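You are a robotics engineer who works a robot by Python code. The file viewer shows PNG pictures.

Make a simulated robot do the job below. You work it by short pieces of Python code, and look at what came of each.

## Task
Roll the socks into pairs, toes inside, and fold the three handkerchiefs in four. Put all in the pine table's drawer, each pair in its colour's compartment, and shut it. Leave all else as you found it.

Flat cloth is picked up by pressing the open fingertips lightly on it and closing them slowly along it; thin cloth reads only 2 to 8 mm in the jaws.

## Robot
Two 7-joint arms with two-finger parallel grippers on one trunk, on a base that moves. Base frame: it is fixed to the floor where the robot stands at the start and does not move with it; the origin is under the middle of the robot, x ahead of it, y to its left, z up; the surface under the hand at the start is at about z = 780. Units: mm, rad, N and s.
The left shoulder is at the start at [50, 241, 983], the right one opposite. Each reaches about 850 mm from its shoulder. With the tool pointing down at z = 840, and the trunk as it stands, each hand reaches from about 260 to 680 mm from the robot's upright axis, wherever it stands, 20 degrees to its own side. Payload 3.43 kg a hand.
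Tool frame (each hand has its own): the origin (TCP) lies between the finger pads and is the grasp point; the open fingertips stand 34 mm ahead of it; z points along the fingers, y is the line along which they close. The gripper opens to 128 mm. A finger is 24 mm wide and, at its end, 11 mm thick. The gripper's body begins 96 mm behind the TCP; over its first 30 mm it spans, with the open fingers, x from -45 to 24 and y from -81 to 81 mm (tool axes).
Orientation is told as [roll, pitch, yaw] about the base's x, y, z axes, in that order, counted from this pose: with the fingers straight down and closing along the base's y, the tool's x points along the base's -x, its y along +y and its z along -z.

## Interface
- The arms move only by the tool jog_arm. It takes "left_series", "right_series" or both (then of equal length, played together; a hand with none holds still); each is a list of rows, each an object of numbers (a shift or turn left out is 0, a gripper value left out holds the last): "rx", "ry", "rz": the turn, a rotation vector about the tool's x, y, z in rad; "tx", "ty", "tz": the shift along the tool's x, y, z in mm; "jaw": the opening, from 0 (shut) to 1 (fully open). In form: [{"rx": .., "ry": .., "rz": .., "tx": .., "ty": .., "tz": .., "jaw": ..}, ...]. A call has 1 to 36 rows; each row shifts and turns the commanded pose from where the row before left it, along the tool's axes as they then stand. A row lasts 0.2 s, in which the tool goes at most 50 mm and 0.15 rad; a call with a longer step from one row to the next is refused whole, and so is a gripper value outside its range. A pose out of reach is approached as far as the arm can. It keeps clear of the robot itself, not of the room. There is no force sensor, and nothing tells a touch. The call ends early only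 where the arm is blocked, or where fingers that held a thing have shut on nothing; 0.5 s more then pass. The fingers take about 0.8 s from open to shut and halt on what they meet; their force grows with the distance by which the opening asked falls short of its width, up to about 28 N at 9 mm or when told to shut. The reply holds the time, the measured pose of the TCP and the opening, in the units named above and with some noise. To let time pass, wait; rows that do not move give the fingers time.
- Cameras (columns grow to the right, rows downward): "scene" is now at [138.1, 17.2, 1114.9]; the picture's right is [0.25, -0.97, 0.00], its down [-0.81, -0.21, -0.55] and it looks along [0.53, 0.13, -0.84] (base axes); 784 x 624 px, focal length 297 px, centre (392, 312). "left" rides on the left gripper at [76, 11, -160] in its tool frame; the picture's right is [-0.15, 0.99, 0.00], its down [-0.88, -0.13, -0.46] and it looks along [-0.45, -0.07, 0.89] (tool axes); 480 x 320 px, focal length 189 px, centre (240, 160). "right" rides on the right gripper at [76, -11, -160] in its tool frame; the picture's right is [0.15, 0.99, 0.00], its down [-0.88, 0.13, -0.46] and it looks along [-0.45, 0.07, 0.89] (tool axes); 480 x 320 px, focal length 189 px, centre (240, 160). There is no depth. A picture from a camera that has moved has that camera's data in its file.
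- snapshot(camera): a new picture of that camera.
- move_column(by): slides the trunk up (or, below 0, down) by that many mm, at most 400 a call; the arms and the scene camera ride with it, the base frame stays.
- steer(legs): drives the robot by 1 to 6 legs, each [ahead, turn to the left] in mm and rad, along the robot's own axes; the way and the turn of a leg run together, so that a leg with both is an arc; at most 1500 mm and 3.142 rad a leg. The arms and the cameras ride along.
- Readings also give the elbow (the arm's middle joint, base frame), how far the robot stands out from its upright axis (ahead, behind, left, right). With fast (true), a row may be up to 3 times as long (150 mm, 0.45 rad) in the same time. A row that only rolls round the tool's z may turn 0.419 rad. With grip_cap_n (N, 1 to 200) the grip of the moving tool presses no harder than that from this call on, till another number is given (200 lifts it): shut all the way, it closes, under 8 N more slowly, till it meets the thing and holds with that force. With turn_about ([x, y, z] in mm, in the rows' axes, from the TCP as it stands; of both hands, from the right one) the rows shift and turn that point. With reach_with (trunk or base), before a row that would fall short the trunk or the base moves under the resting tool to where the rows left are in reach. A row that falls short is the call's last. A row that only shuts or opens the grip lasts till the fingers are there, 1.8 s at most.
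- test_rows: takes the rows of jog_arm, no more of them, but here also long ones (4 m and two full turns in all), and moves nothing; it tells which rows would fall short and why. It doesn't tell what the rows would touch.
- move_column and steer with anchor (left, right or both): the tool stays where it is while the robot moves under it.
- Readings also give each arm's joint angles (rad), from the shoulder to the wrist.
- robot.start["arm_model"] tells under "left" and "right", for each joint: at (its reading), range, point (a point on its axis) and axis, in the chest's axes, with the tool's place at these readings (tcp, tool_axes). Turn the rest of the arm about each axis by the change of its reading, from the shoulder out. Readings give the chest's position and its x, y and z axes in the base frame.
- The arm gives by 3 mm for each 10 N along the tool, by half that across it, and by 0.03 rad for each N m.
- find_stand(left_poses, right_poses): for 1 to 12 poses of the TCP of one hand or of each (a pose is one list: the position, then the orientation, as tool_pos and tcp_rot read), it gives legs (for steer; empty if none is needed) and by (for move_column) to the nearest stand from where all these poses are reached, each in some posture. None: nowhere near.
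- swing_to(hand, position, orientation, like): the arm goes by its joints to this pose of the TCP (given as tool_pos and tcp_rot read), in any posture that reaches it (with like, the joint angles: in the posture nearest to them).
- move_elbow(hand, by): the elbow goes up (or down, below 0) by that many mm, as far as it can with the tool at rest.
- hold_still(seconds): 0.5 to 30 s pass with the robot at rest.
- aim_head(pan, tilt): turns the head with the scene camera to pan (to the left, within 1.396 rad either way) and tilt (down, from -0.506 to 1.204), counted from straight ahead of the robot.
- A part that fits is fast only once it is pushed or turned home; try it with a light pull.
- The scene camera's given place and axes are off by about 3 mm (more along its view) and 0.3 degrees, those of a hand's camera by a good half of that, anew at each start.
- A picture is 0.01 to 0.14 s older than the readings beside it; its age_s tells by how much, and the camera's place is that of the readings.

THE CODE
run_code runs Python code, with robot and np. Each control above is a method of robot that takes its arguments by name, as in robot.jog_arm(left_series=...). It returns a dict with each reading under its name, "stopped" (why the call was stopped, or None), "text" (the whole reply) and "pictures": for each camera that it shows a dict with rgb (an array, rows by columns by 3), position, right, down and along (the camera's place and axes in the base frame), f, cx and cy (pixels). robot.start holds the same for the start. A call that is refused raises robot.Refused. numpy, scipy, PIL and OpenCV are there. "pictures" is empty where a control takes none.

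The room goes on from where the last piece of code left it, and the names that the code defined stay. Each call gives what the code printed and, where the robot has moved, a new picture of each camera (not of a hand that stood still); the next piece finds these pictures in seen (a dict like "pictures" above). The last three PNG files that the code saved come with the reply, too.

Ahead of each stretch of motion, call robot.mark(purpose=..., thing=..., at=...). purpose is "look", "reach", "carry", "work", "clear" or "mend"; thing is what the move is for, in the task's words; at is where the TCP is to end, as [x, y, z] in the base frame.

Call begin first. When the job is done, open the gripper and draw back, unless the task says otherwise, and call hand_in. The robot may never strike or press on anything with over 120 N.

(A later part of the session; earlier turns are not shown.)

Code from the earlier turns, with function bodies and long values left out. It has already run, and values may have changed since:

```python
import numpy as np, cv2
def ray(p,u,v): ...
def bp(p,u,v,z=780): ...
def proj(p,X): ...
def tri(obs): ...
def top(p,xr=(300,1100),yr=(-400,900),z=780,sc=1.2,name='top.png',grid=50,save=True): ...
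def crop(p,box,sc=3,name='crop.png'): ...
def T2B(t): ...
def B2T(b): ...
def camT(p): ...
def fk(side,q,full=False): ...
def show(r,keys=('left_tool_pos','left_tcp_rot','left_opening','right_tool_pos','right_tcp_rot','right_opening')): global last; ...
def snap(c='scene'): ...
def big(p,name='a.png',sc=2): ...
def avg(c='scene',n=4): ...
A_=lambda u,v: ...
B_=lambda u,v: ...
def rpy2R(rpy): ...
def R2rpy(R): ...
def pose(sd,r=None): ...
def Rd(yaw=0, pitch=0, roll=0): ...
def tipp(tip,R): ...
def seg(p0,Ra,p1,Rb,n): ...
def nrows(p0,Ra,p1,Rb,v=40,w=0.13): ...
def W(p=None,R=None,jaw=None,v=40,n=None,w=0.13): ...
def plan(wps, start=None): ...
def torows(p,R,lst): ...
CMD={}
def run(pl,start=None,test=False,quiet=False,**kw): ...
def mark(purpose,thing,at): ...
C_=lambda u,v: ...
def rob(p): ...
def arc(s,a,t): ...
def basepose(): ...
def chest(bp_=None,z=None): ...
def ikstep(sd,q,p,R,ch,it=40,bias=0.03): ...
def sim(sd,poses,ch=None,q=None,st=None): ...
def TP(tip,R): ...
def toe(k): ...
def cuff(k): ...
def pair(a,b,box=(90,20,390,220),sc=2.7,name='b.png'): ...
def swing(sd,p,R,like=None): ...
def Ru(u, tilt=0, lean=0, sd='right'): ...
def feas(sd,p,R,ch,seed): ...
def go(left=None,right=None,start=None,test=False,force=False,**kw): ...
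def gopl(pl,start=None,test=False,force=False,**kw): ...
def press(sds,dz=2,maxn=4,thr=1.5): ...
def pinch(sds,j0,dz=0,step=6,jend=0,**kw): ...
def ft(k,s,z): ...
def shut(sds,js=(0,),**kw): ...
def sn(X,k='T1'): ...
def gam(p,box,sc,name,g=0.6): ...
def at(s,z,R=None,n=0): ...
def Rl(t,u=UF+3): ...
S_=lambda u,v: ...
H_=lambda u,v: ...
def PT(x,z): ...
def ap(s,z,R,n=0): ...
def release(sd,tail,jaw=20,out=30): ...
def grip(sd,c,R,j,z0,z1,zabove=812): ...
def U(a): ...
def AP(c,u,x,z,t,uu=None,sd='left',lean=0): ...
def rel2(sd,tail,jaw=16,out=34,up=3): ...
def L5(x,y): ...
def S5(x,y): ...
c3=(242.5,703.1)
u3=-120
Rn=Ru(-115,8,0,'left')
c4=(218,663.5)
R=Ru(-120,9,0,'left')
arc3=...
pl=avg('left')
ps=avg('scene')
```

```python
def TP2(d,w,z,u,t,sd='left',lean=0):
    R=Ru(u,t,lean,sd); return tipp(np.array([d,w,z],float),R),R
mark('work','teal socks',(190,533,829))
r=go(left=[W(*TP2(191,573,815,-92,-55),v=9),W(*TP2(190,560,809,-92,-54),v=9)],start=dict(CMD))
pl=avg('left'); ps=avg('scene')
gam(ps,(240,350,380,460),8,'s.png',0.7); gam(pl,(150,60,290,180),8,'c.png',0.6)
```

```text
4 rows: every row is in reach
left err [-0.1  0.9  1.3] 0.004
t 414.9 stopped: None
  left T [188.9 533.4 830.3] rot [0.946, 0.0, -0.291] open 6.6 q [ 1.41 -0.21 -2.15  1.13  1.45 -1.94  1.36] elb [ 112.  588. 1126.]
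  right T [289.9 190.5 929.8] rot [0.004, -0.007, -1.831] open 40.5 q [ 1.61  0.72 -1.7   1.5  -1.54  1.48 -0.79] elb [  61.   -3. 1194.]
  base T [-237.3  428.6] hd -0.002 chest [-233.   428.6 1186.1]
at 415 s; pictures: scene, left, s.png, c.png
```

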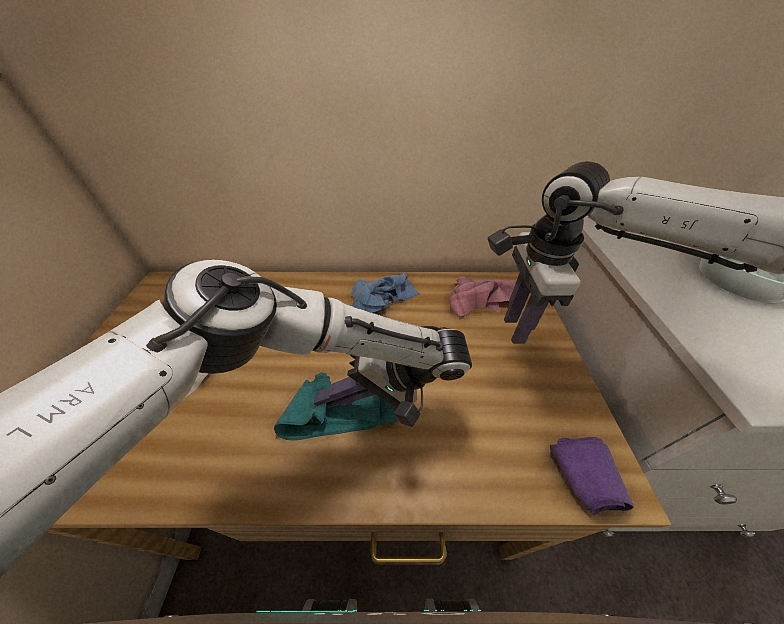

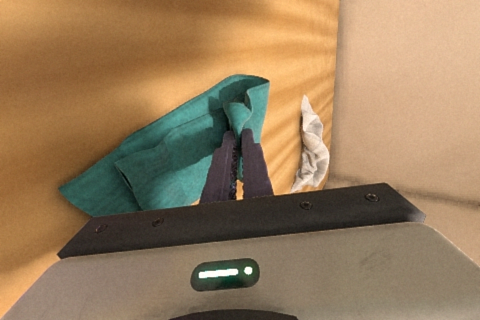

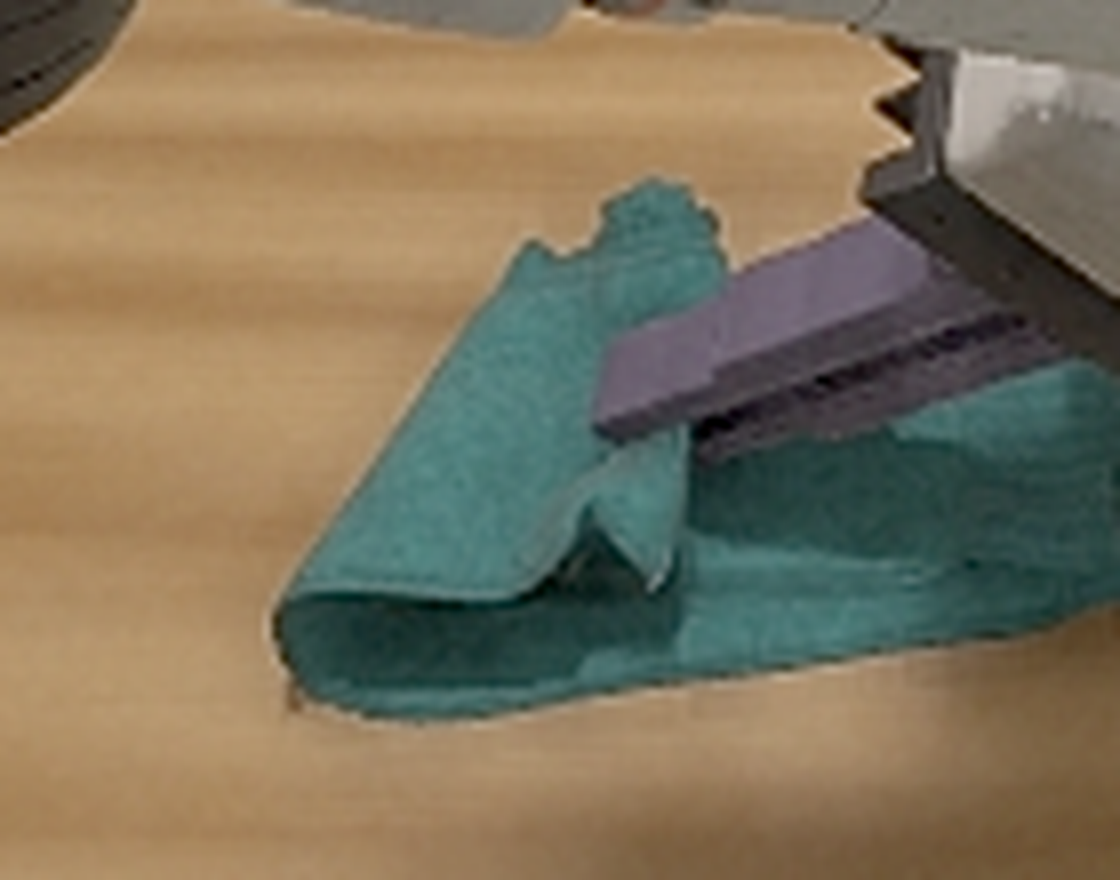

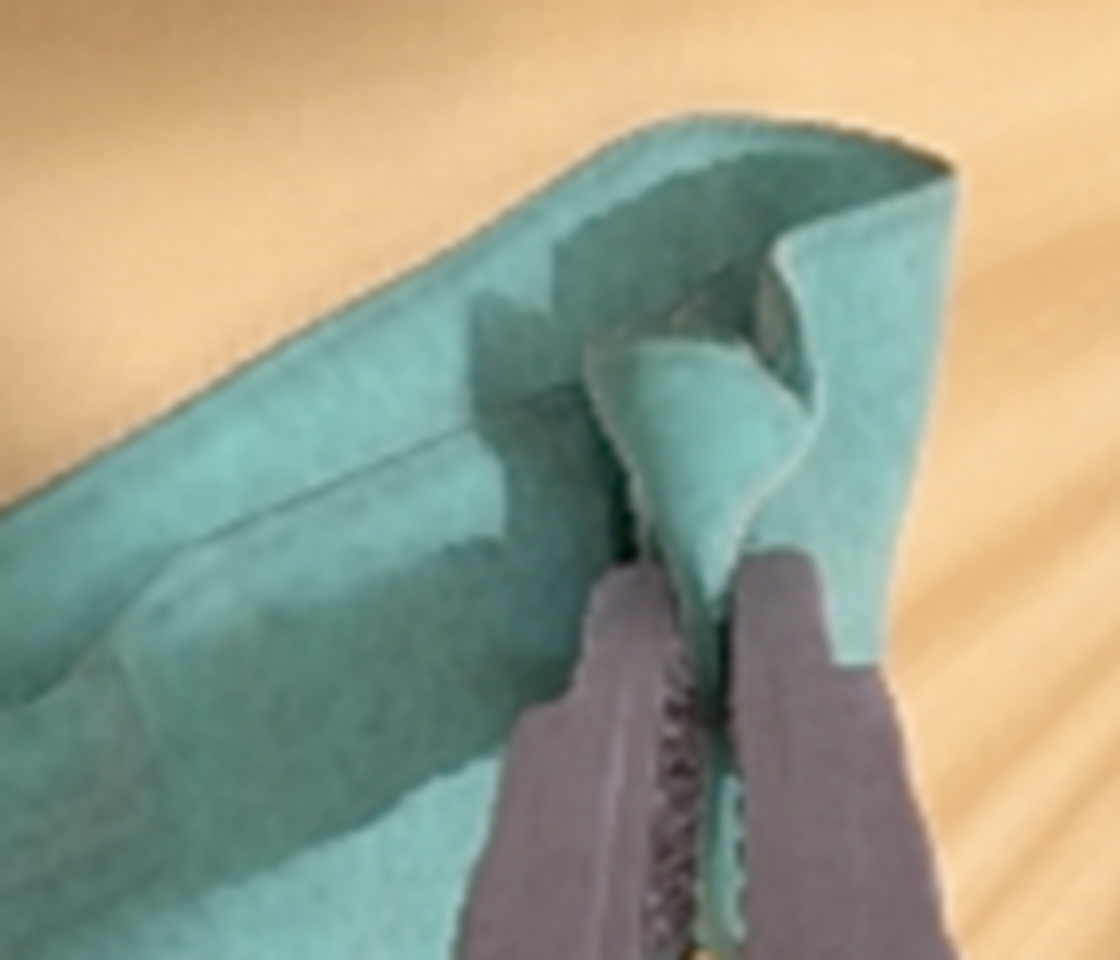

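```python
mark('clear','teal socks',(190,615,872))
ws=[W(*TP2(190,560,810.5,-92,-54),jaw=20,n=1),W(*TP2(190,560,812,-92,-54),jaw=20,n=1),W(*TP2(190,557,813.5,-92,-53),n=1),
    W(*TP2(190,547,820,-92,-50),n=2),W(*TP2(189,533,832,-92,-45),n=2),W(*TP2(189,545,860,-94,-28),jaw=30,v=30),W(*TP2(188,608,840,-100,9),jaw=44,v=35)]
r=go(left=ws,start=dict(CMD))
pl=avg('left'); ps=avg('scene')
top(pl,(70,290),(430,670),792,4,'t.png',20); gam(ps,(240,340,430,470),6,'s.png',0.7); gam(pl,(100,60,300,200),5,'c.png',0.8)
```

```text
16 rows: every row is in reach
left err [0.2 0.4 1.2] 0.008
t 418.6 stopped: None
  left T [189.1 613.6 874.8] rot [-0.155, 0.002, -0.438] open 43.7 q [ 1.56  0.86 -1.83  1.9   1.59 -1.2   0.84] elb [  36.  891. 1185.]
  right T [289.9 190.3 929.7] rot [0.004, -0.007, -1.831] open 40.5 q [ 1.61  0.72 -1.71  1.5  -1.54  1.46 -0.79] elb [  62.   -2. 1198.]
  base T [-237.3  428.6] hd -0.002 chest [-232.9  428.6 1191.3]
at 419 s; pictures: scene, left, t.png, s.png, c.png
```

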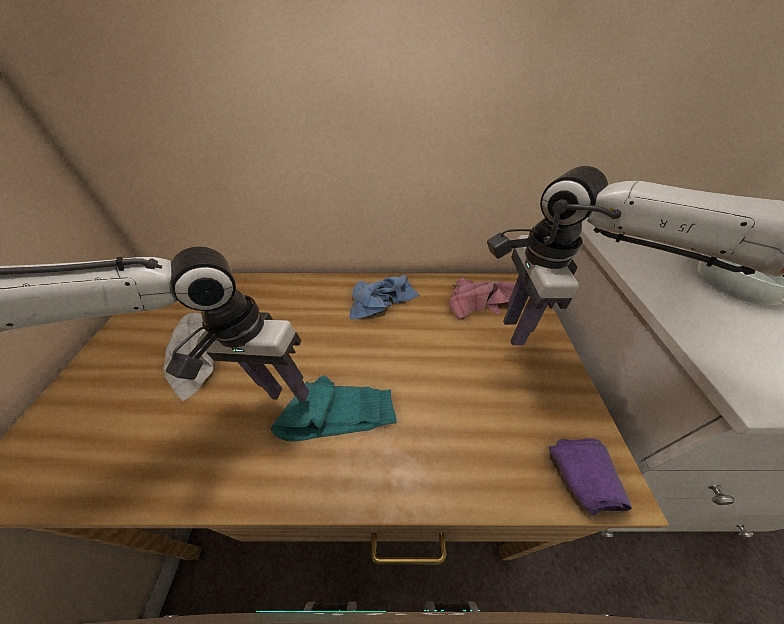

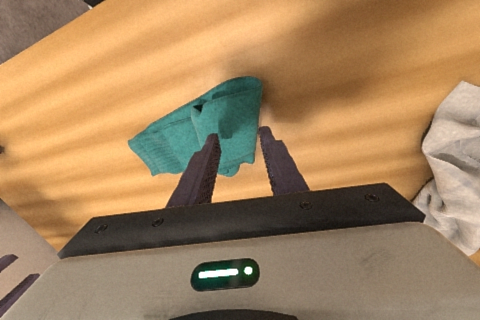

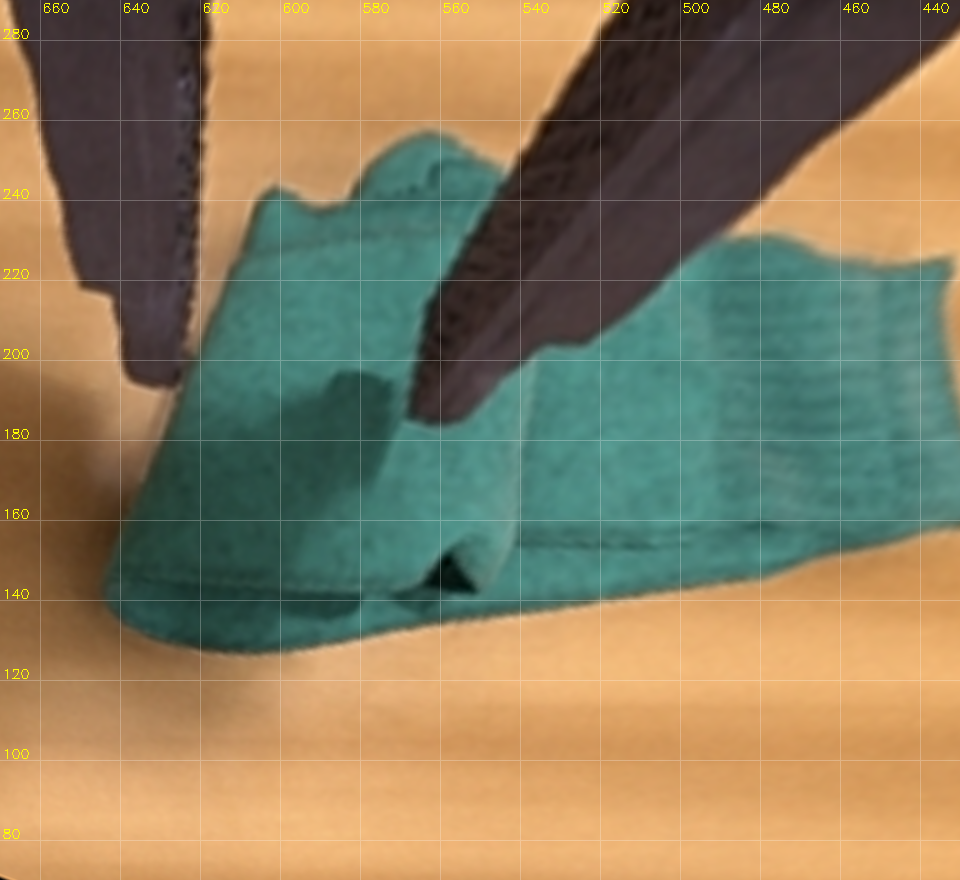

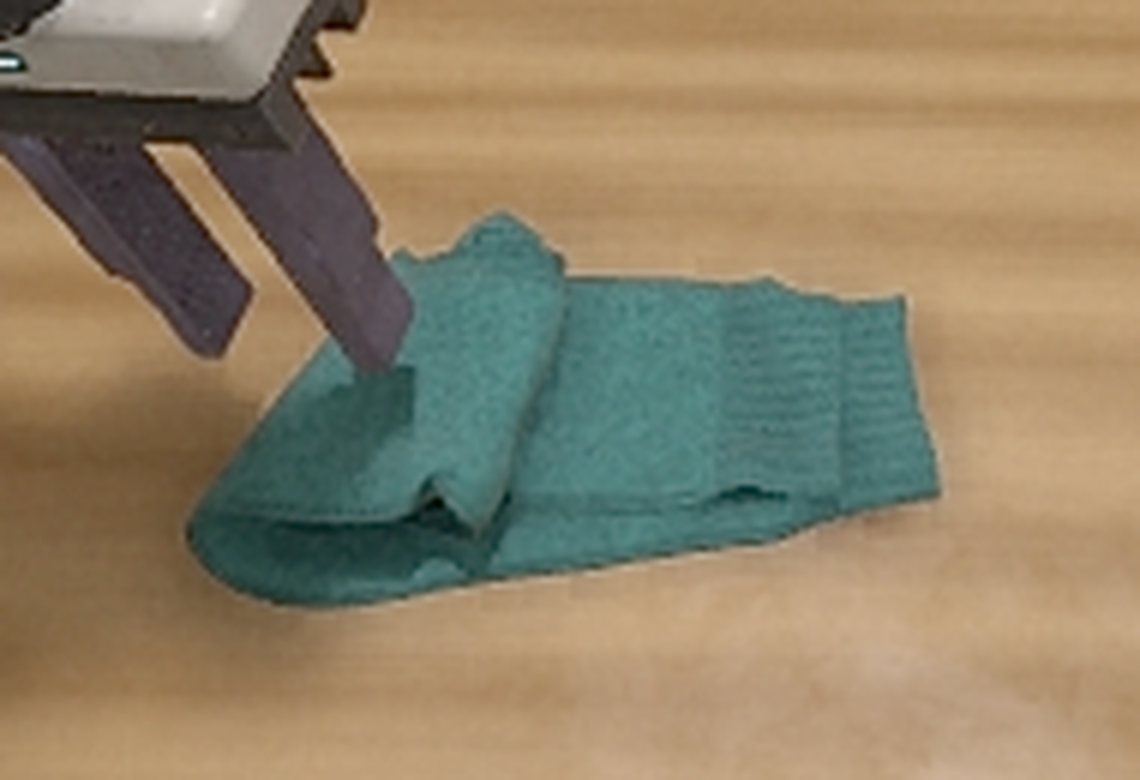

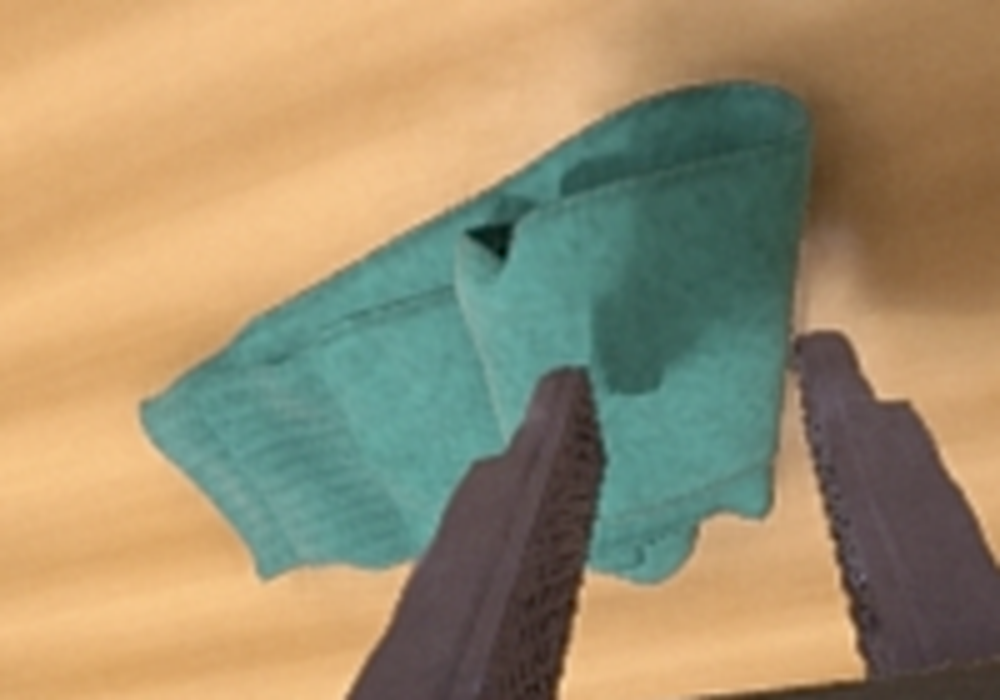

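```python
c5=(188,604.5)
R=Ru(-112,9,0,'left')
mark('reach','teal socks',(190,609,817))
r=grip('left',c5,R,46,786,782.5,824)
drag=[W(*TP2(186,610,794,-110,6),v=12),W(*TP2(140,690,795,-98,4),v=25),W(*TP2(108,780,795,-102,2),v=25),W(*TP2(98,890,797,-110,0),v=25)]
arc4=[W(*TP2(98,888,815,-108,-12),v=14),W(*TP2(98,870,835,-102,-30),v=14),W(*TP2(98,838,838,-94,-46),v=14),W(*TP2(98,805,824,-86,-55),v=14),W(*TP2(98,785,812,-83,-55),v=14)]
try: go(left=drag+arc4,start=dict(CMD),test=True)
except Exception as e: print(e)
pl=avg('left'); ps=avg('scene')
gam(ps,(250,350,410,470),7,'s.png',0.7); gam(pl,(140,60,300,190),7,'c.png',0.6)
```

```text
10 rows: every row is in reach
left err [ 1.  -0.9  7.8] 0.013
t 421.4 stopped: None
  left T [191.  608.5 823.9] rot [-0.166, -0.009, -0.642] open 8.8 q [ 1.48  0.8  -1.88  1.8   1.55 -1.12  0.6 ] elb [  46.  879. 1161.]
  right T [288.9 190.1 930.1] rot [0.004, -0.007, -1.831] open 40.5 q [ 1.61  0.72 -1.71  1.5  -1.54  1.47 -0.79] elb [  62.   -2. 1197.]
  base T [-237.3  428.6] hd -0.002 chest [-234.   428.2 1189.3]
28 rows: every row is in reach
at 421 s; pictures: scene, left, s.png, c.png
```

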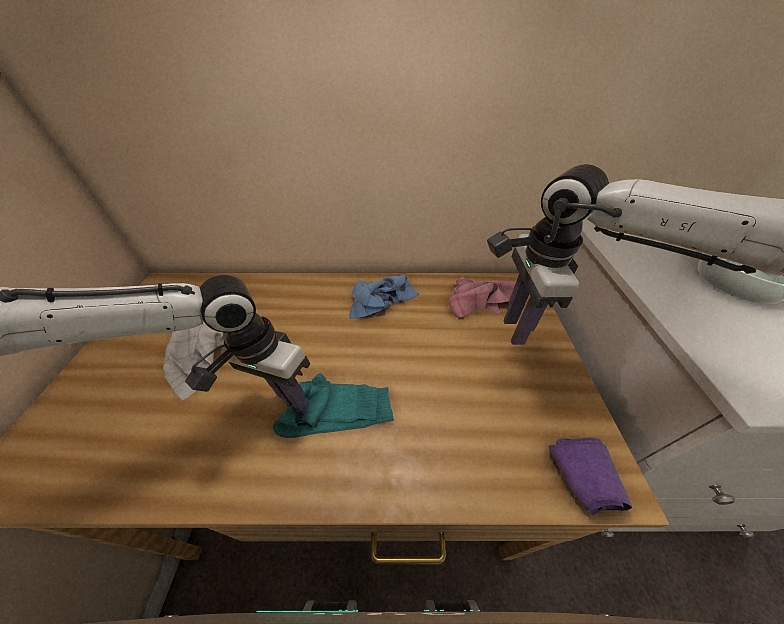

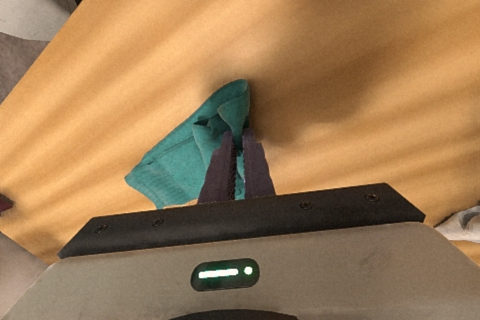

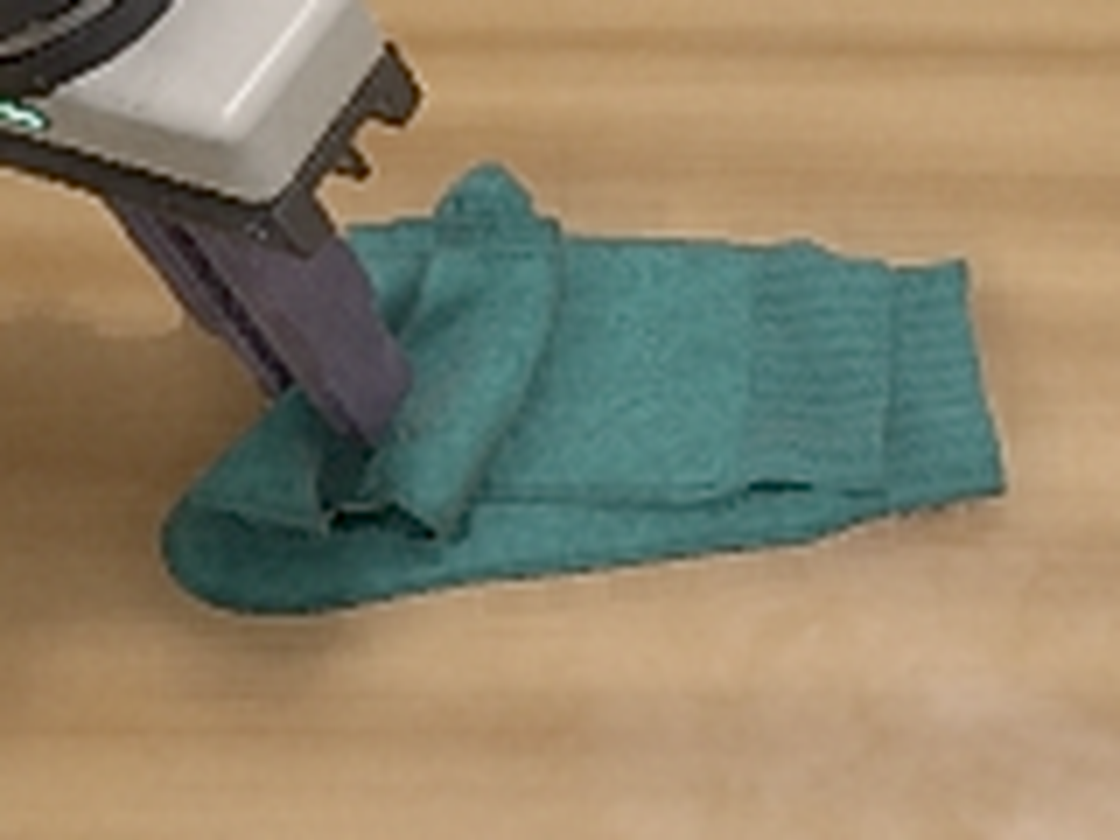

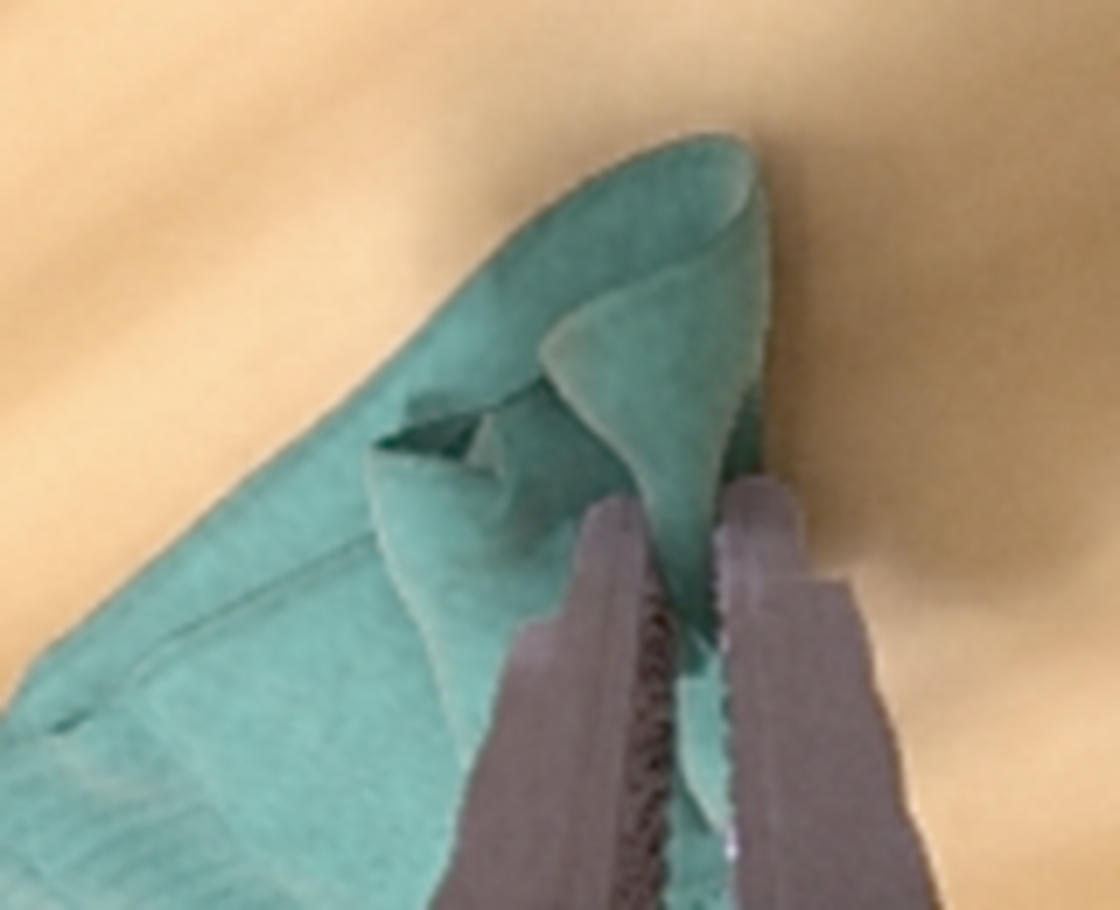

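```python
mark('carry','teal socks',(98,890,831))
r=go(left=drag,start=dict(CMD))
ps=avg('scene'); gam(ps,(100,380,330,520),5,'s0.png',0.7)
if r['left_opening']>4:
    mark('work','teal socks',(100,777,843))
    arc4=[W(*TP2(98,888,814,-108,-12),v=14),W(*TP2(98,871,832,-102,-30),v=14),W(*TP2(98,840,835,-94,-46),v=14),W(*TP2(98,807,823,-86,-55),v=14)]
    r=go(left=arc4,start=dict(CMD))
pl=avg('left'); ps=avg('scene')
gam(ps,(100,380,330,520),5,'s.png',0.7); gam(pl,(150,60,290,180),8,'c.png',0.6)
```

```text
15 rows: every row is in reach
left err [0.3 0.9 2. ] 0.005
t 424.9 stopped: None
  left T [ 98.3 890.9 833. ] rot [-0.003, 0.0, -0.609] open 8.3 q [ 1.52  1.58 -1.92  1.94  1.42 -1.2   0.04] elb [-166.  980. 1180.]
  right T [289.8 190.3 929.7] rot [0.004, -0.007, -1.831] open 40.5 q [ 1.62  0.72 -1.71  1.5  -1.54  1.47 -0.79] elb [  62.   -2. 1196.]
  base T [-237.3  428.6] hd -0.002 chest [-232.9  428.6 1187.5]
11 rows: every row is in reach
left err [0.5 1.4 1.5] 0.003
t 427.6 stopped: None
  left T [100.4 780.6 844. ] rot [0.963, 0.0, -0.187] open 8.2 q [ 1.45  0.62 -2.18  1.96  1.17 -1.97  1.57] elb [  78.  834. 1146.]
  right T [289.6 190.7 930. ] rot [0.004, -0.007, -1.831] open 40.5 q [ 1.61  0.72 -1.71  1.5  -1.54  1.47 -0.79] elb [  62.   -2. 1196.]
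  base T [-237.3  428.6] hd -0.002 chest [-233.2  428.8 1188.4]
at 428 s; pictures: scene, left, s0.png, s.png, c.png
```

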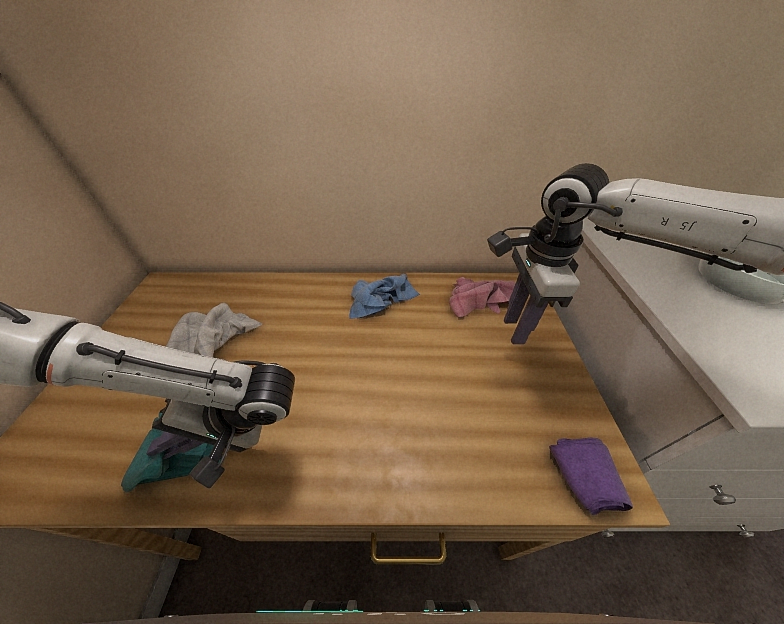

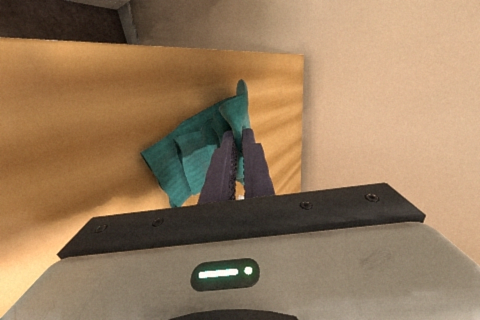

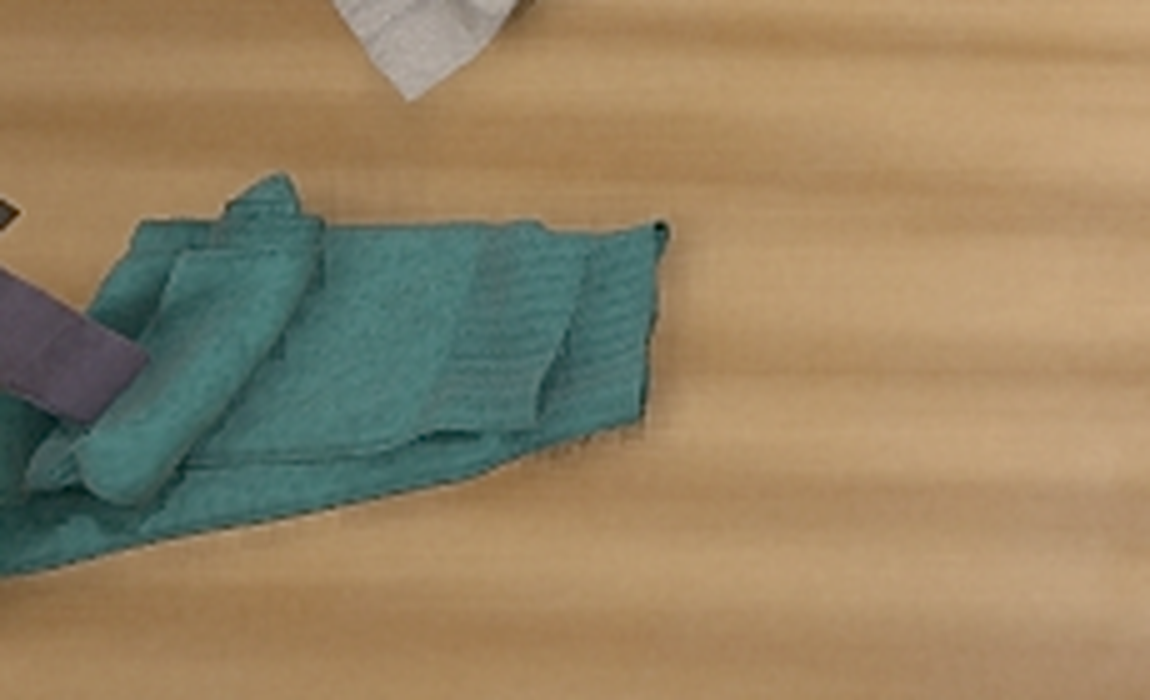

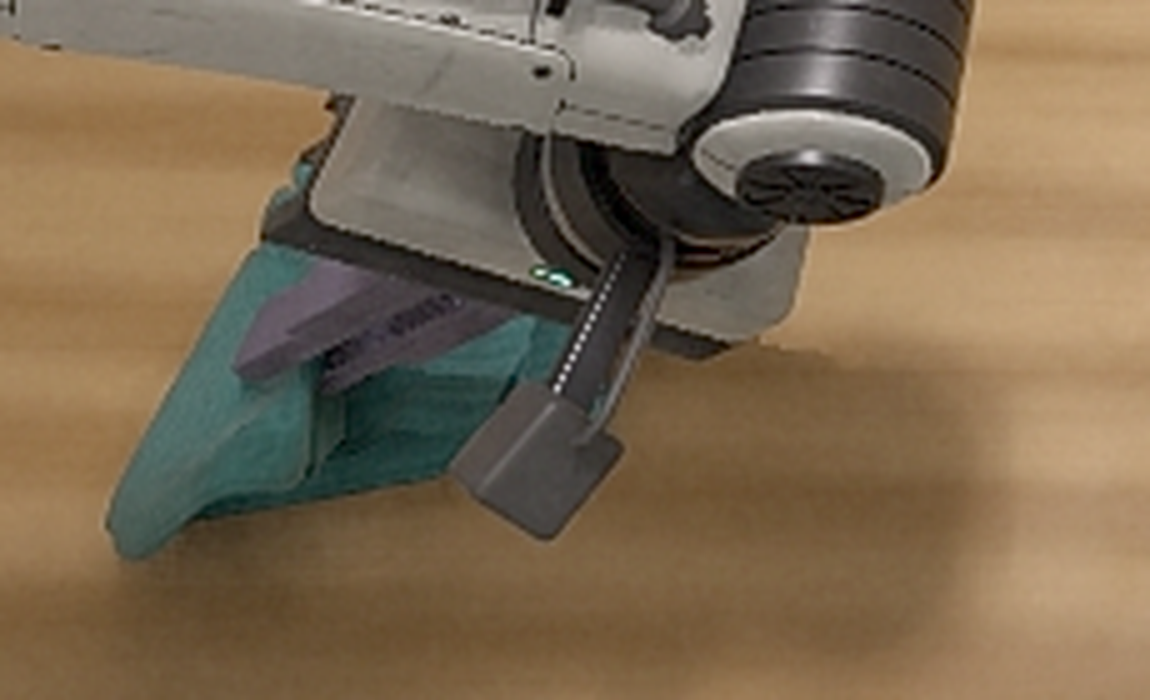

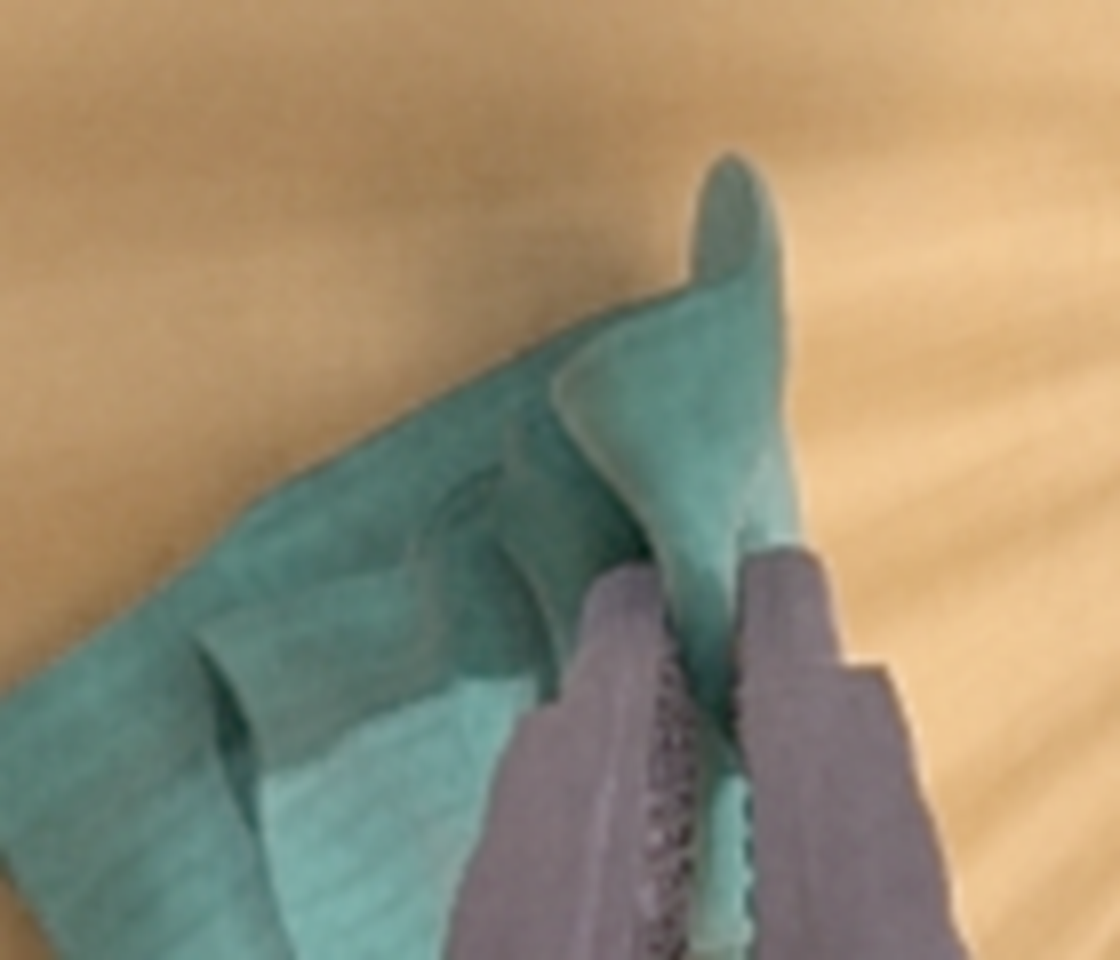

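```python
mark('work','teal socks',(101,738,831))
r=go(left=[W(*TP2(99,785,819,-84,-55),v=10),W(*TP2(100,765,811,-84,-54),v=10)],start=dict(CMD))
pl=avg('left'); ps=avg('scene')
gam(ps,(110,400,280,510),7,'s.png',0.6); gam(pl,(130,60,290,190),7,'c.png',0.6)
```

```text
6 rows: every row is in reach
left err [-0.3  1.2  1.7] 0.009
t 429.9 stopped: None
  left T [102.6 738.9 832.7] rot [0.948, -0.004, -0.157] open 8.2 q [ 1.48  0.44 -2.23  1.88  1.32 -1.89  1.66] elb [ 103.  787. 1152.]
  right T [289.8 190.4 930. ] rot [0.004, -0.007, -1.831] open 40.5 q [ 1.61  0.72 -1.71  1.5  -1.54  1.47 -0.79] elb [  62.   -2. 1197.]
  base T [-237.3  428.6] hd -0.002 chest [-233.   428.6 1189.1]
at 430 s; pictures: scene, left, s.png, c.png
```

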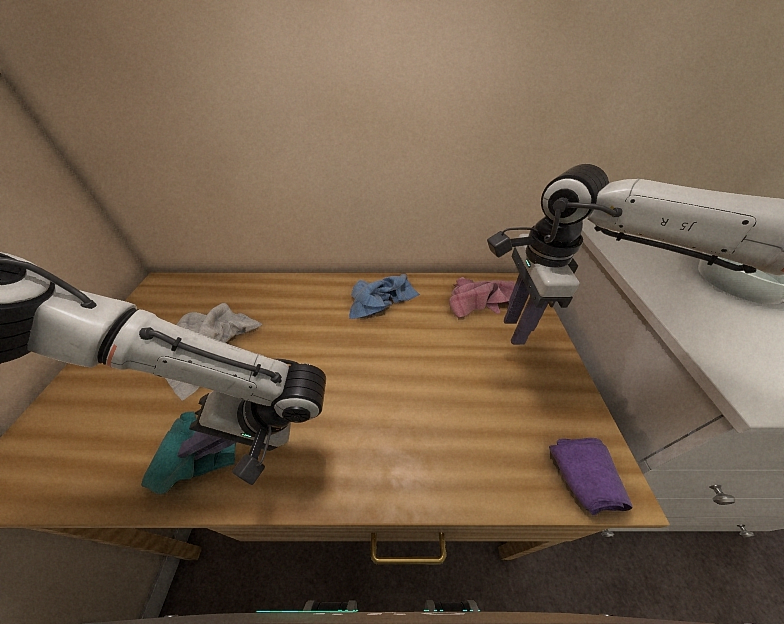

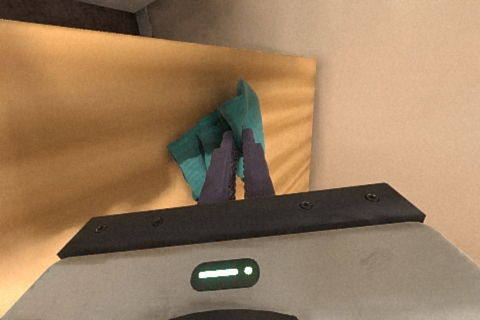

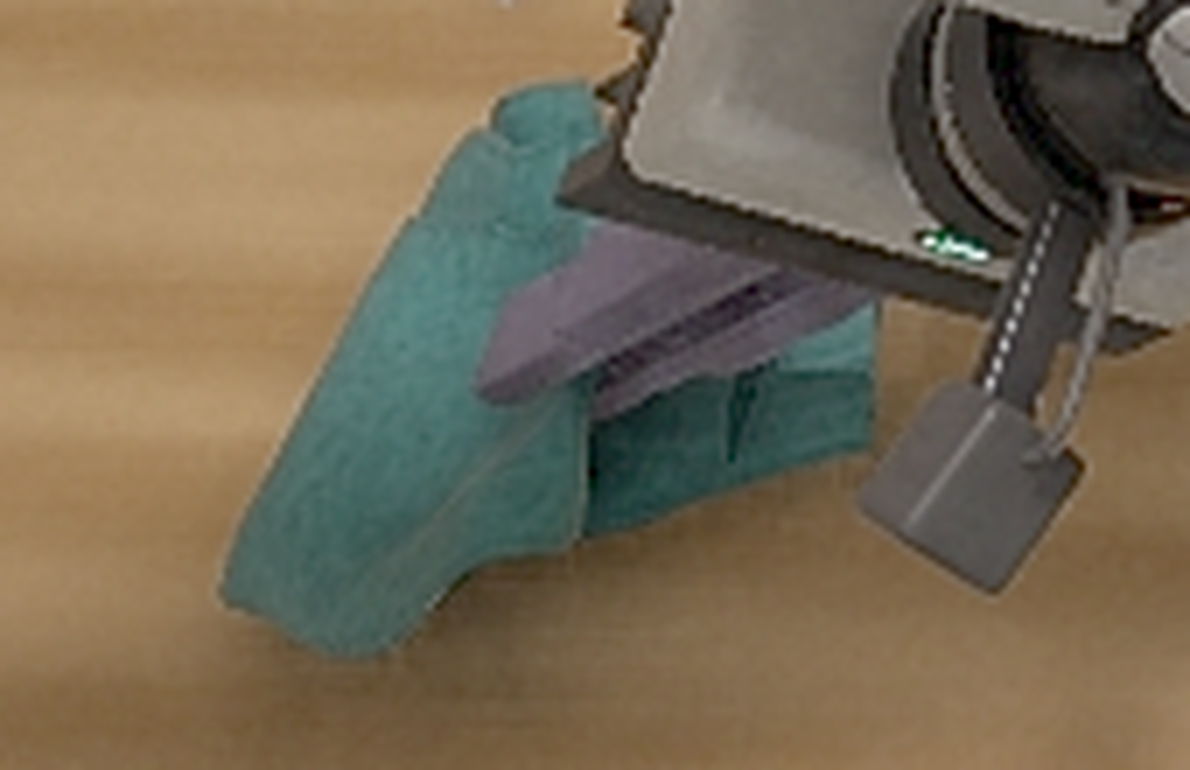

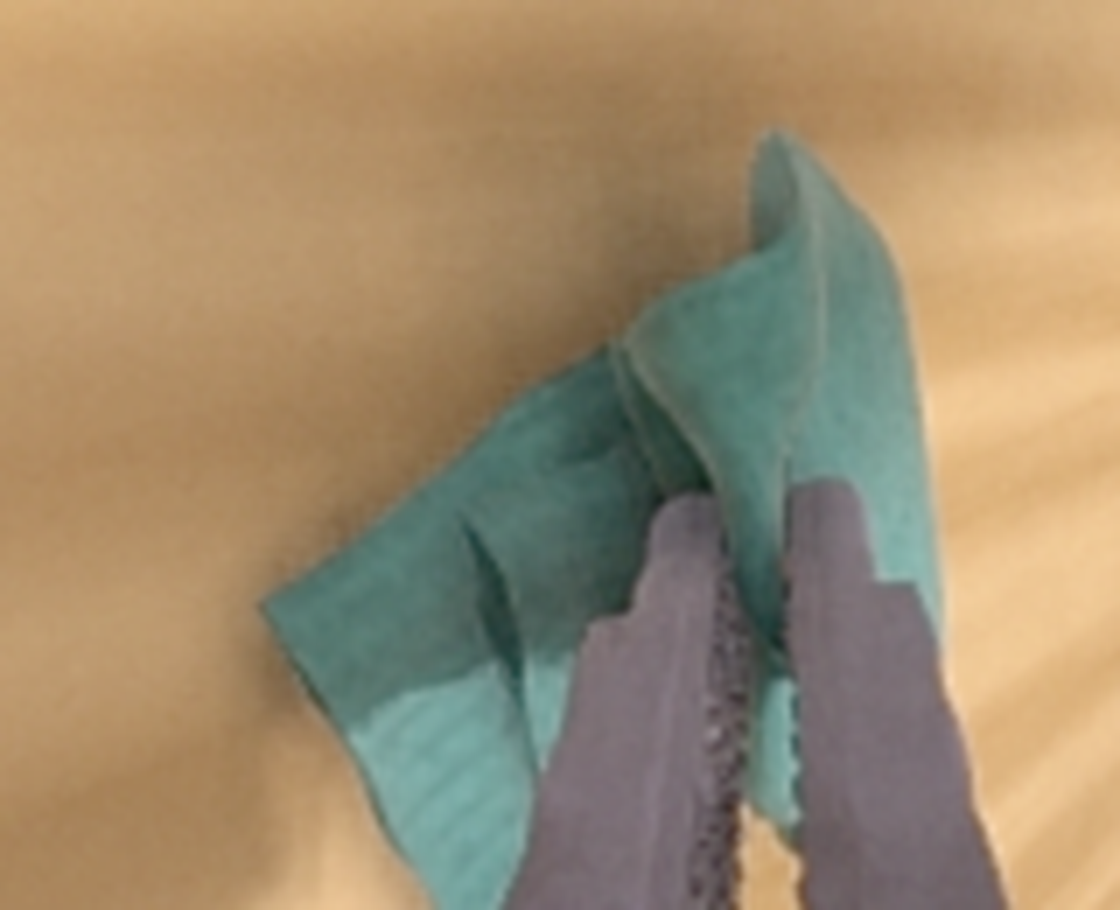

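```python
mark('clear','teal socks',(100,808,876))
ws=[W(*TP2(100,763,810,-84,-54),jaw=22,n=1),W(*TP2(100,762,812.5,-84,-54),jaw=22,n=1),W(*TP2(100,759,814,-84,-53),n=1),
    W(*TP2(101,749,820,-84,-51),n=2),W(*TP2(102,734,831,-84,-47),n=2),W(*TP2(102,742,862,-86,-28),jaw=30,v=30),W(*TP2(100,802,842,-90,9),jaw=44,v=35)]
r=go(left=ws,start=dict(CMD))
pl=avg('left'); ps=avg('scene')
top(pl,(0,220),(660,900),795,4,'t.png',20); gam(ps,(110,390,280,510),7,'s.png',0.7); gam(pl,(110,60,310,200),5,'c.png',0.8)
```

```text
15 rows: every row is in reach
left err [0.8 1.3 1.9] 0.003
t 433.6 stopped: None
  left T [100.8 808.6 877.5] rot [-0.155, 0.002, -0.258] open 44.2 q [ 1.7   1.56 -1.98  2.09  1.57 -1.25  0.5 ] elb [-158.  979. 1184.]
  right T [289.9 190.1 929.6] rot [0.004, -0.007, -1.831] open 40.5 q [ 1.61  0.72 -1.71  1.5  -1.54  1.47 -0.79] elb [  62.   -2. 1197.]
  base T [-237.3  428.6] hd -0.002 chest [-232.7  428.4 1189. ]
at 434 s; pictures: scene, left, t.png, s.png, c.png
```

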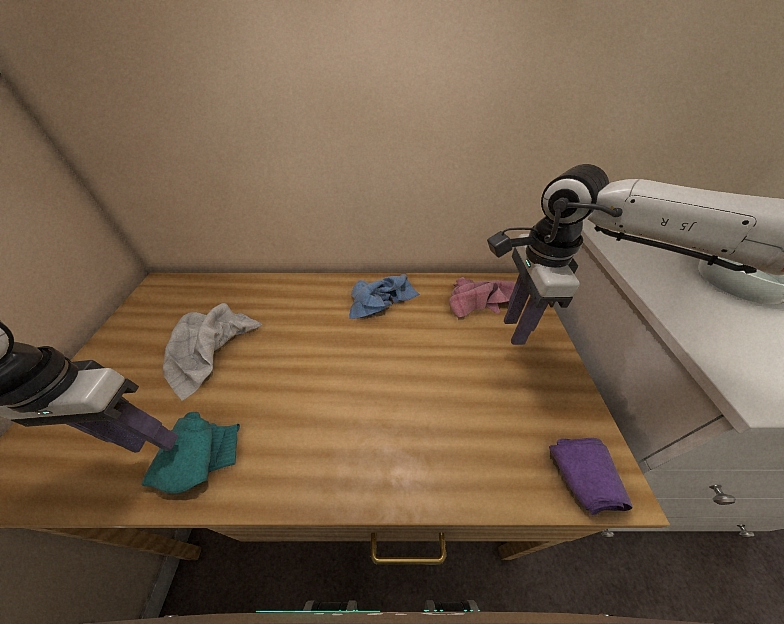

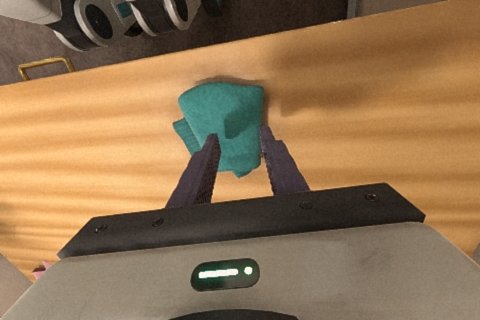

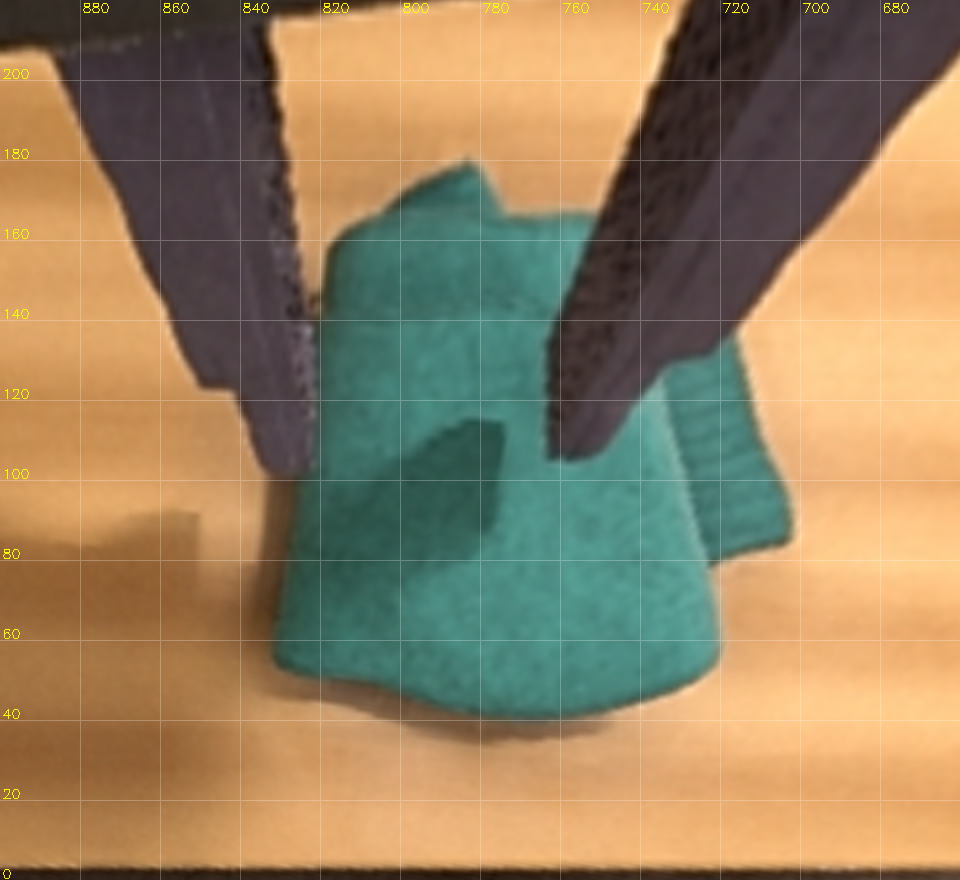

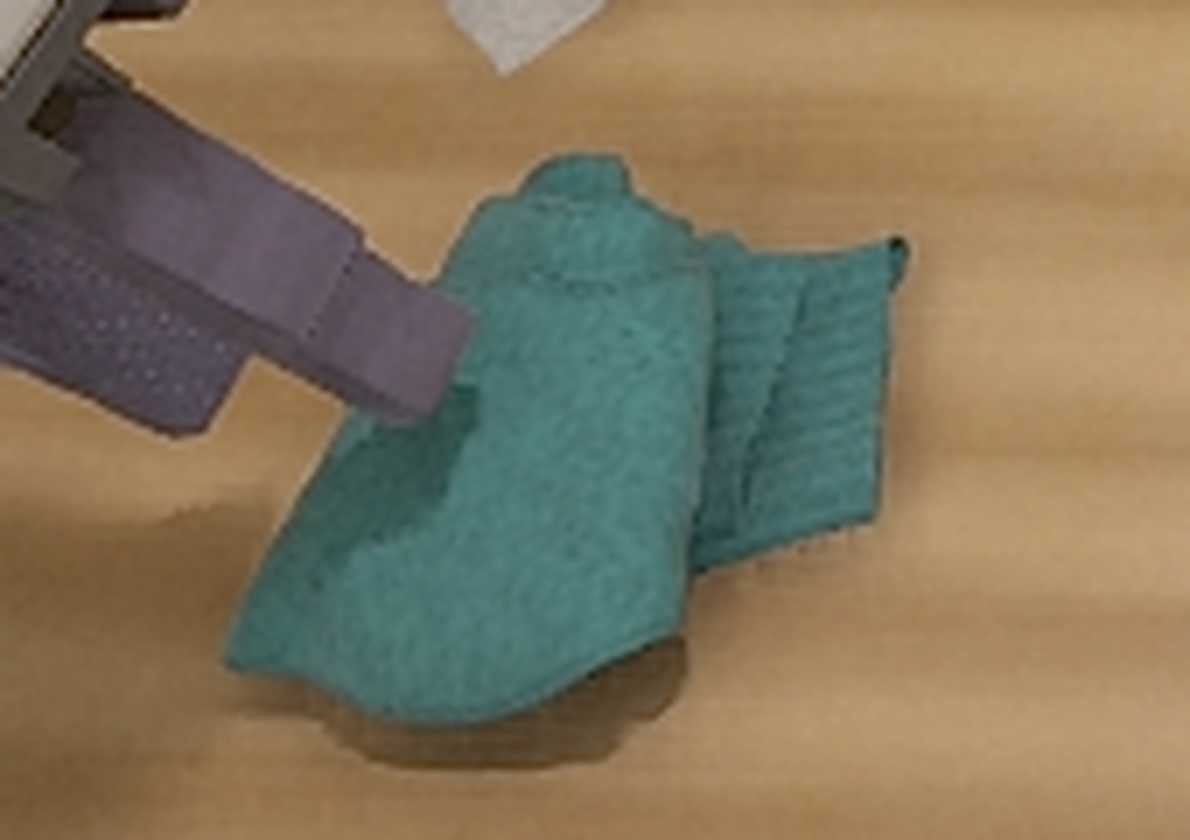

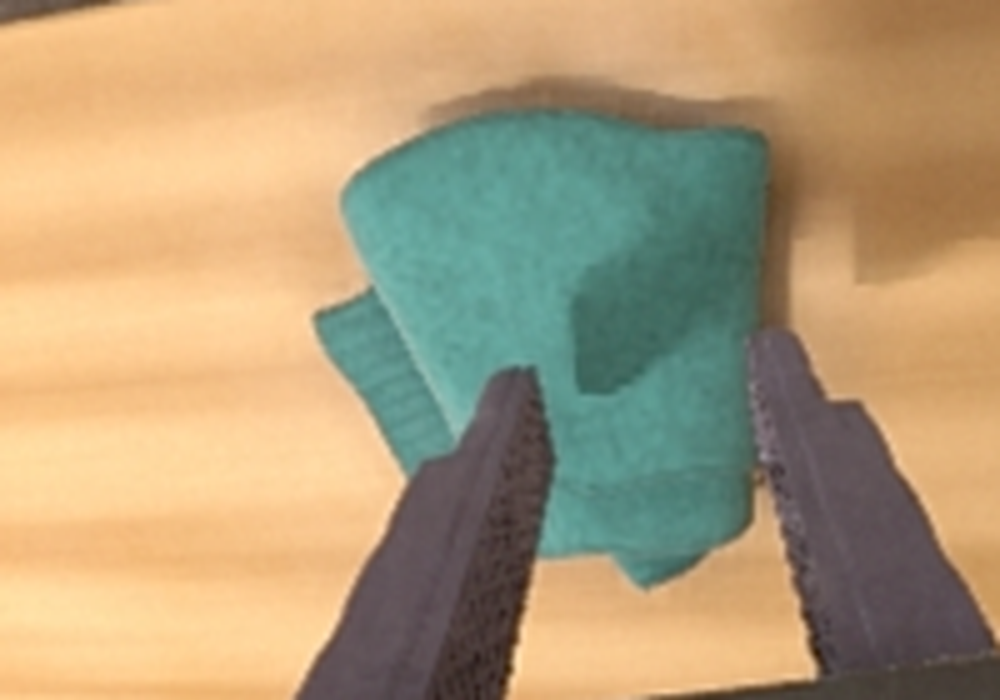

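```python
c6=(104,804)
R=Ru(-96,11,0,'left')
mark('reach','teal socks',(105,810,817))
r=grip('left',c6,R,48,788,783.5,828)
pl=avg('left'); gam(pl,(130,60,290,190),6,'c0.png',0.6)
if r['left_opening']>5:
    mark('work','teal socks',(104,690,845))
    r=go(left=[W(*TP2(104,803,812,-95,-8),v=14),W(*TP2(104,785,834,-93,-29),v=14),W(*TP2(104,752,838,-90,-46),v=14),W(*TP2(104,718,826,-87,-55),v=14),W(*TP2(104,696,818,-85,-55),v=11)],start=dict(CMD))
pl=avg('left'); ps=avg('scene')
gam(ps,(130,400,300,510),7,'s.png',0.6); gam(pl,(130,60,290,190),7,'c.png',0.6)
```

```text
9 rows: every row is in reach
left err [ 1.5 -1.2  9.4] 0.014
t 436.0 stopped: None
  left T [106.2 809.3 826.3] rot [-0.201, -0.01, -0.365] open 10.4 q [ 1.58  1.49 -2.03  1.97  1.59 -1.08  0.32] elb [-137.  977. 1181.]
  right T [288.9 189.7 929.8] rot [0.004, -0.005, -1.831] open 40.5 q [ 1.61  0.72 -1.71  1.5  -1.54  1.47 -0.79] elb [  62.   -2. 1197.]
  base T [-237.3  428.6] hd -0.002 chest [-234.1  427.5 1189.1]
15 rows: every row is in reach
left err [-0.1  0.1  2. ] 0.003
t 439.8 stopped: None
  left T [106.3 668.4 839.5] rot [0.963, 0.0, -0.169] open 9.2 q [ 1.53  0.18 -2.26  1.76  1.52 -1.86  1.72] elb [ 125.  709. 1163.]
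  right T [289.9 190.5 930.2] rot [0.004, -0.007, -1.831] open 40.5 q [ 1.62  0.72 -1.71  1.5  -1.54  1.47 -0.79] elb [  62.   -2. 1196.]
  base T [-237.3  428.6] hd -0.002 chest [-232.9  428.6 1188.1]
at 440 s; pictures: scene, left, c0.png, s.png, c.png
```

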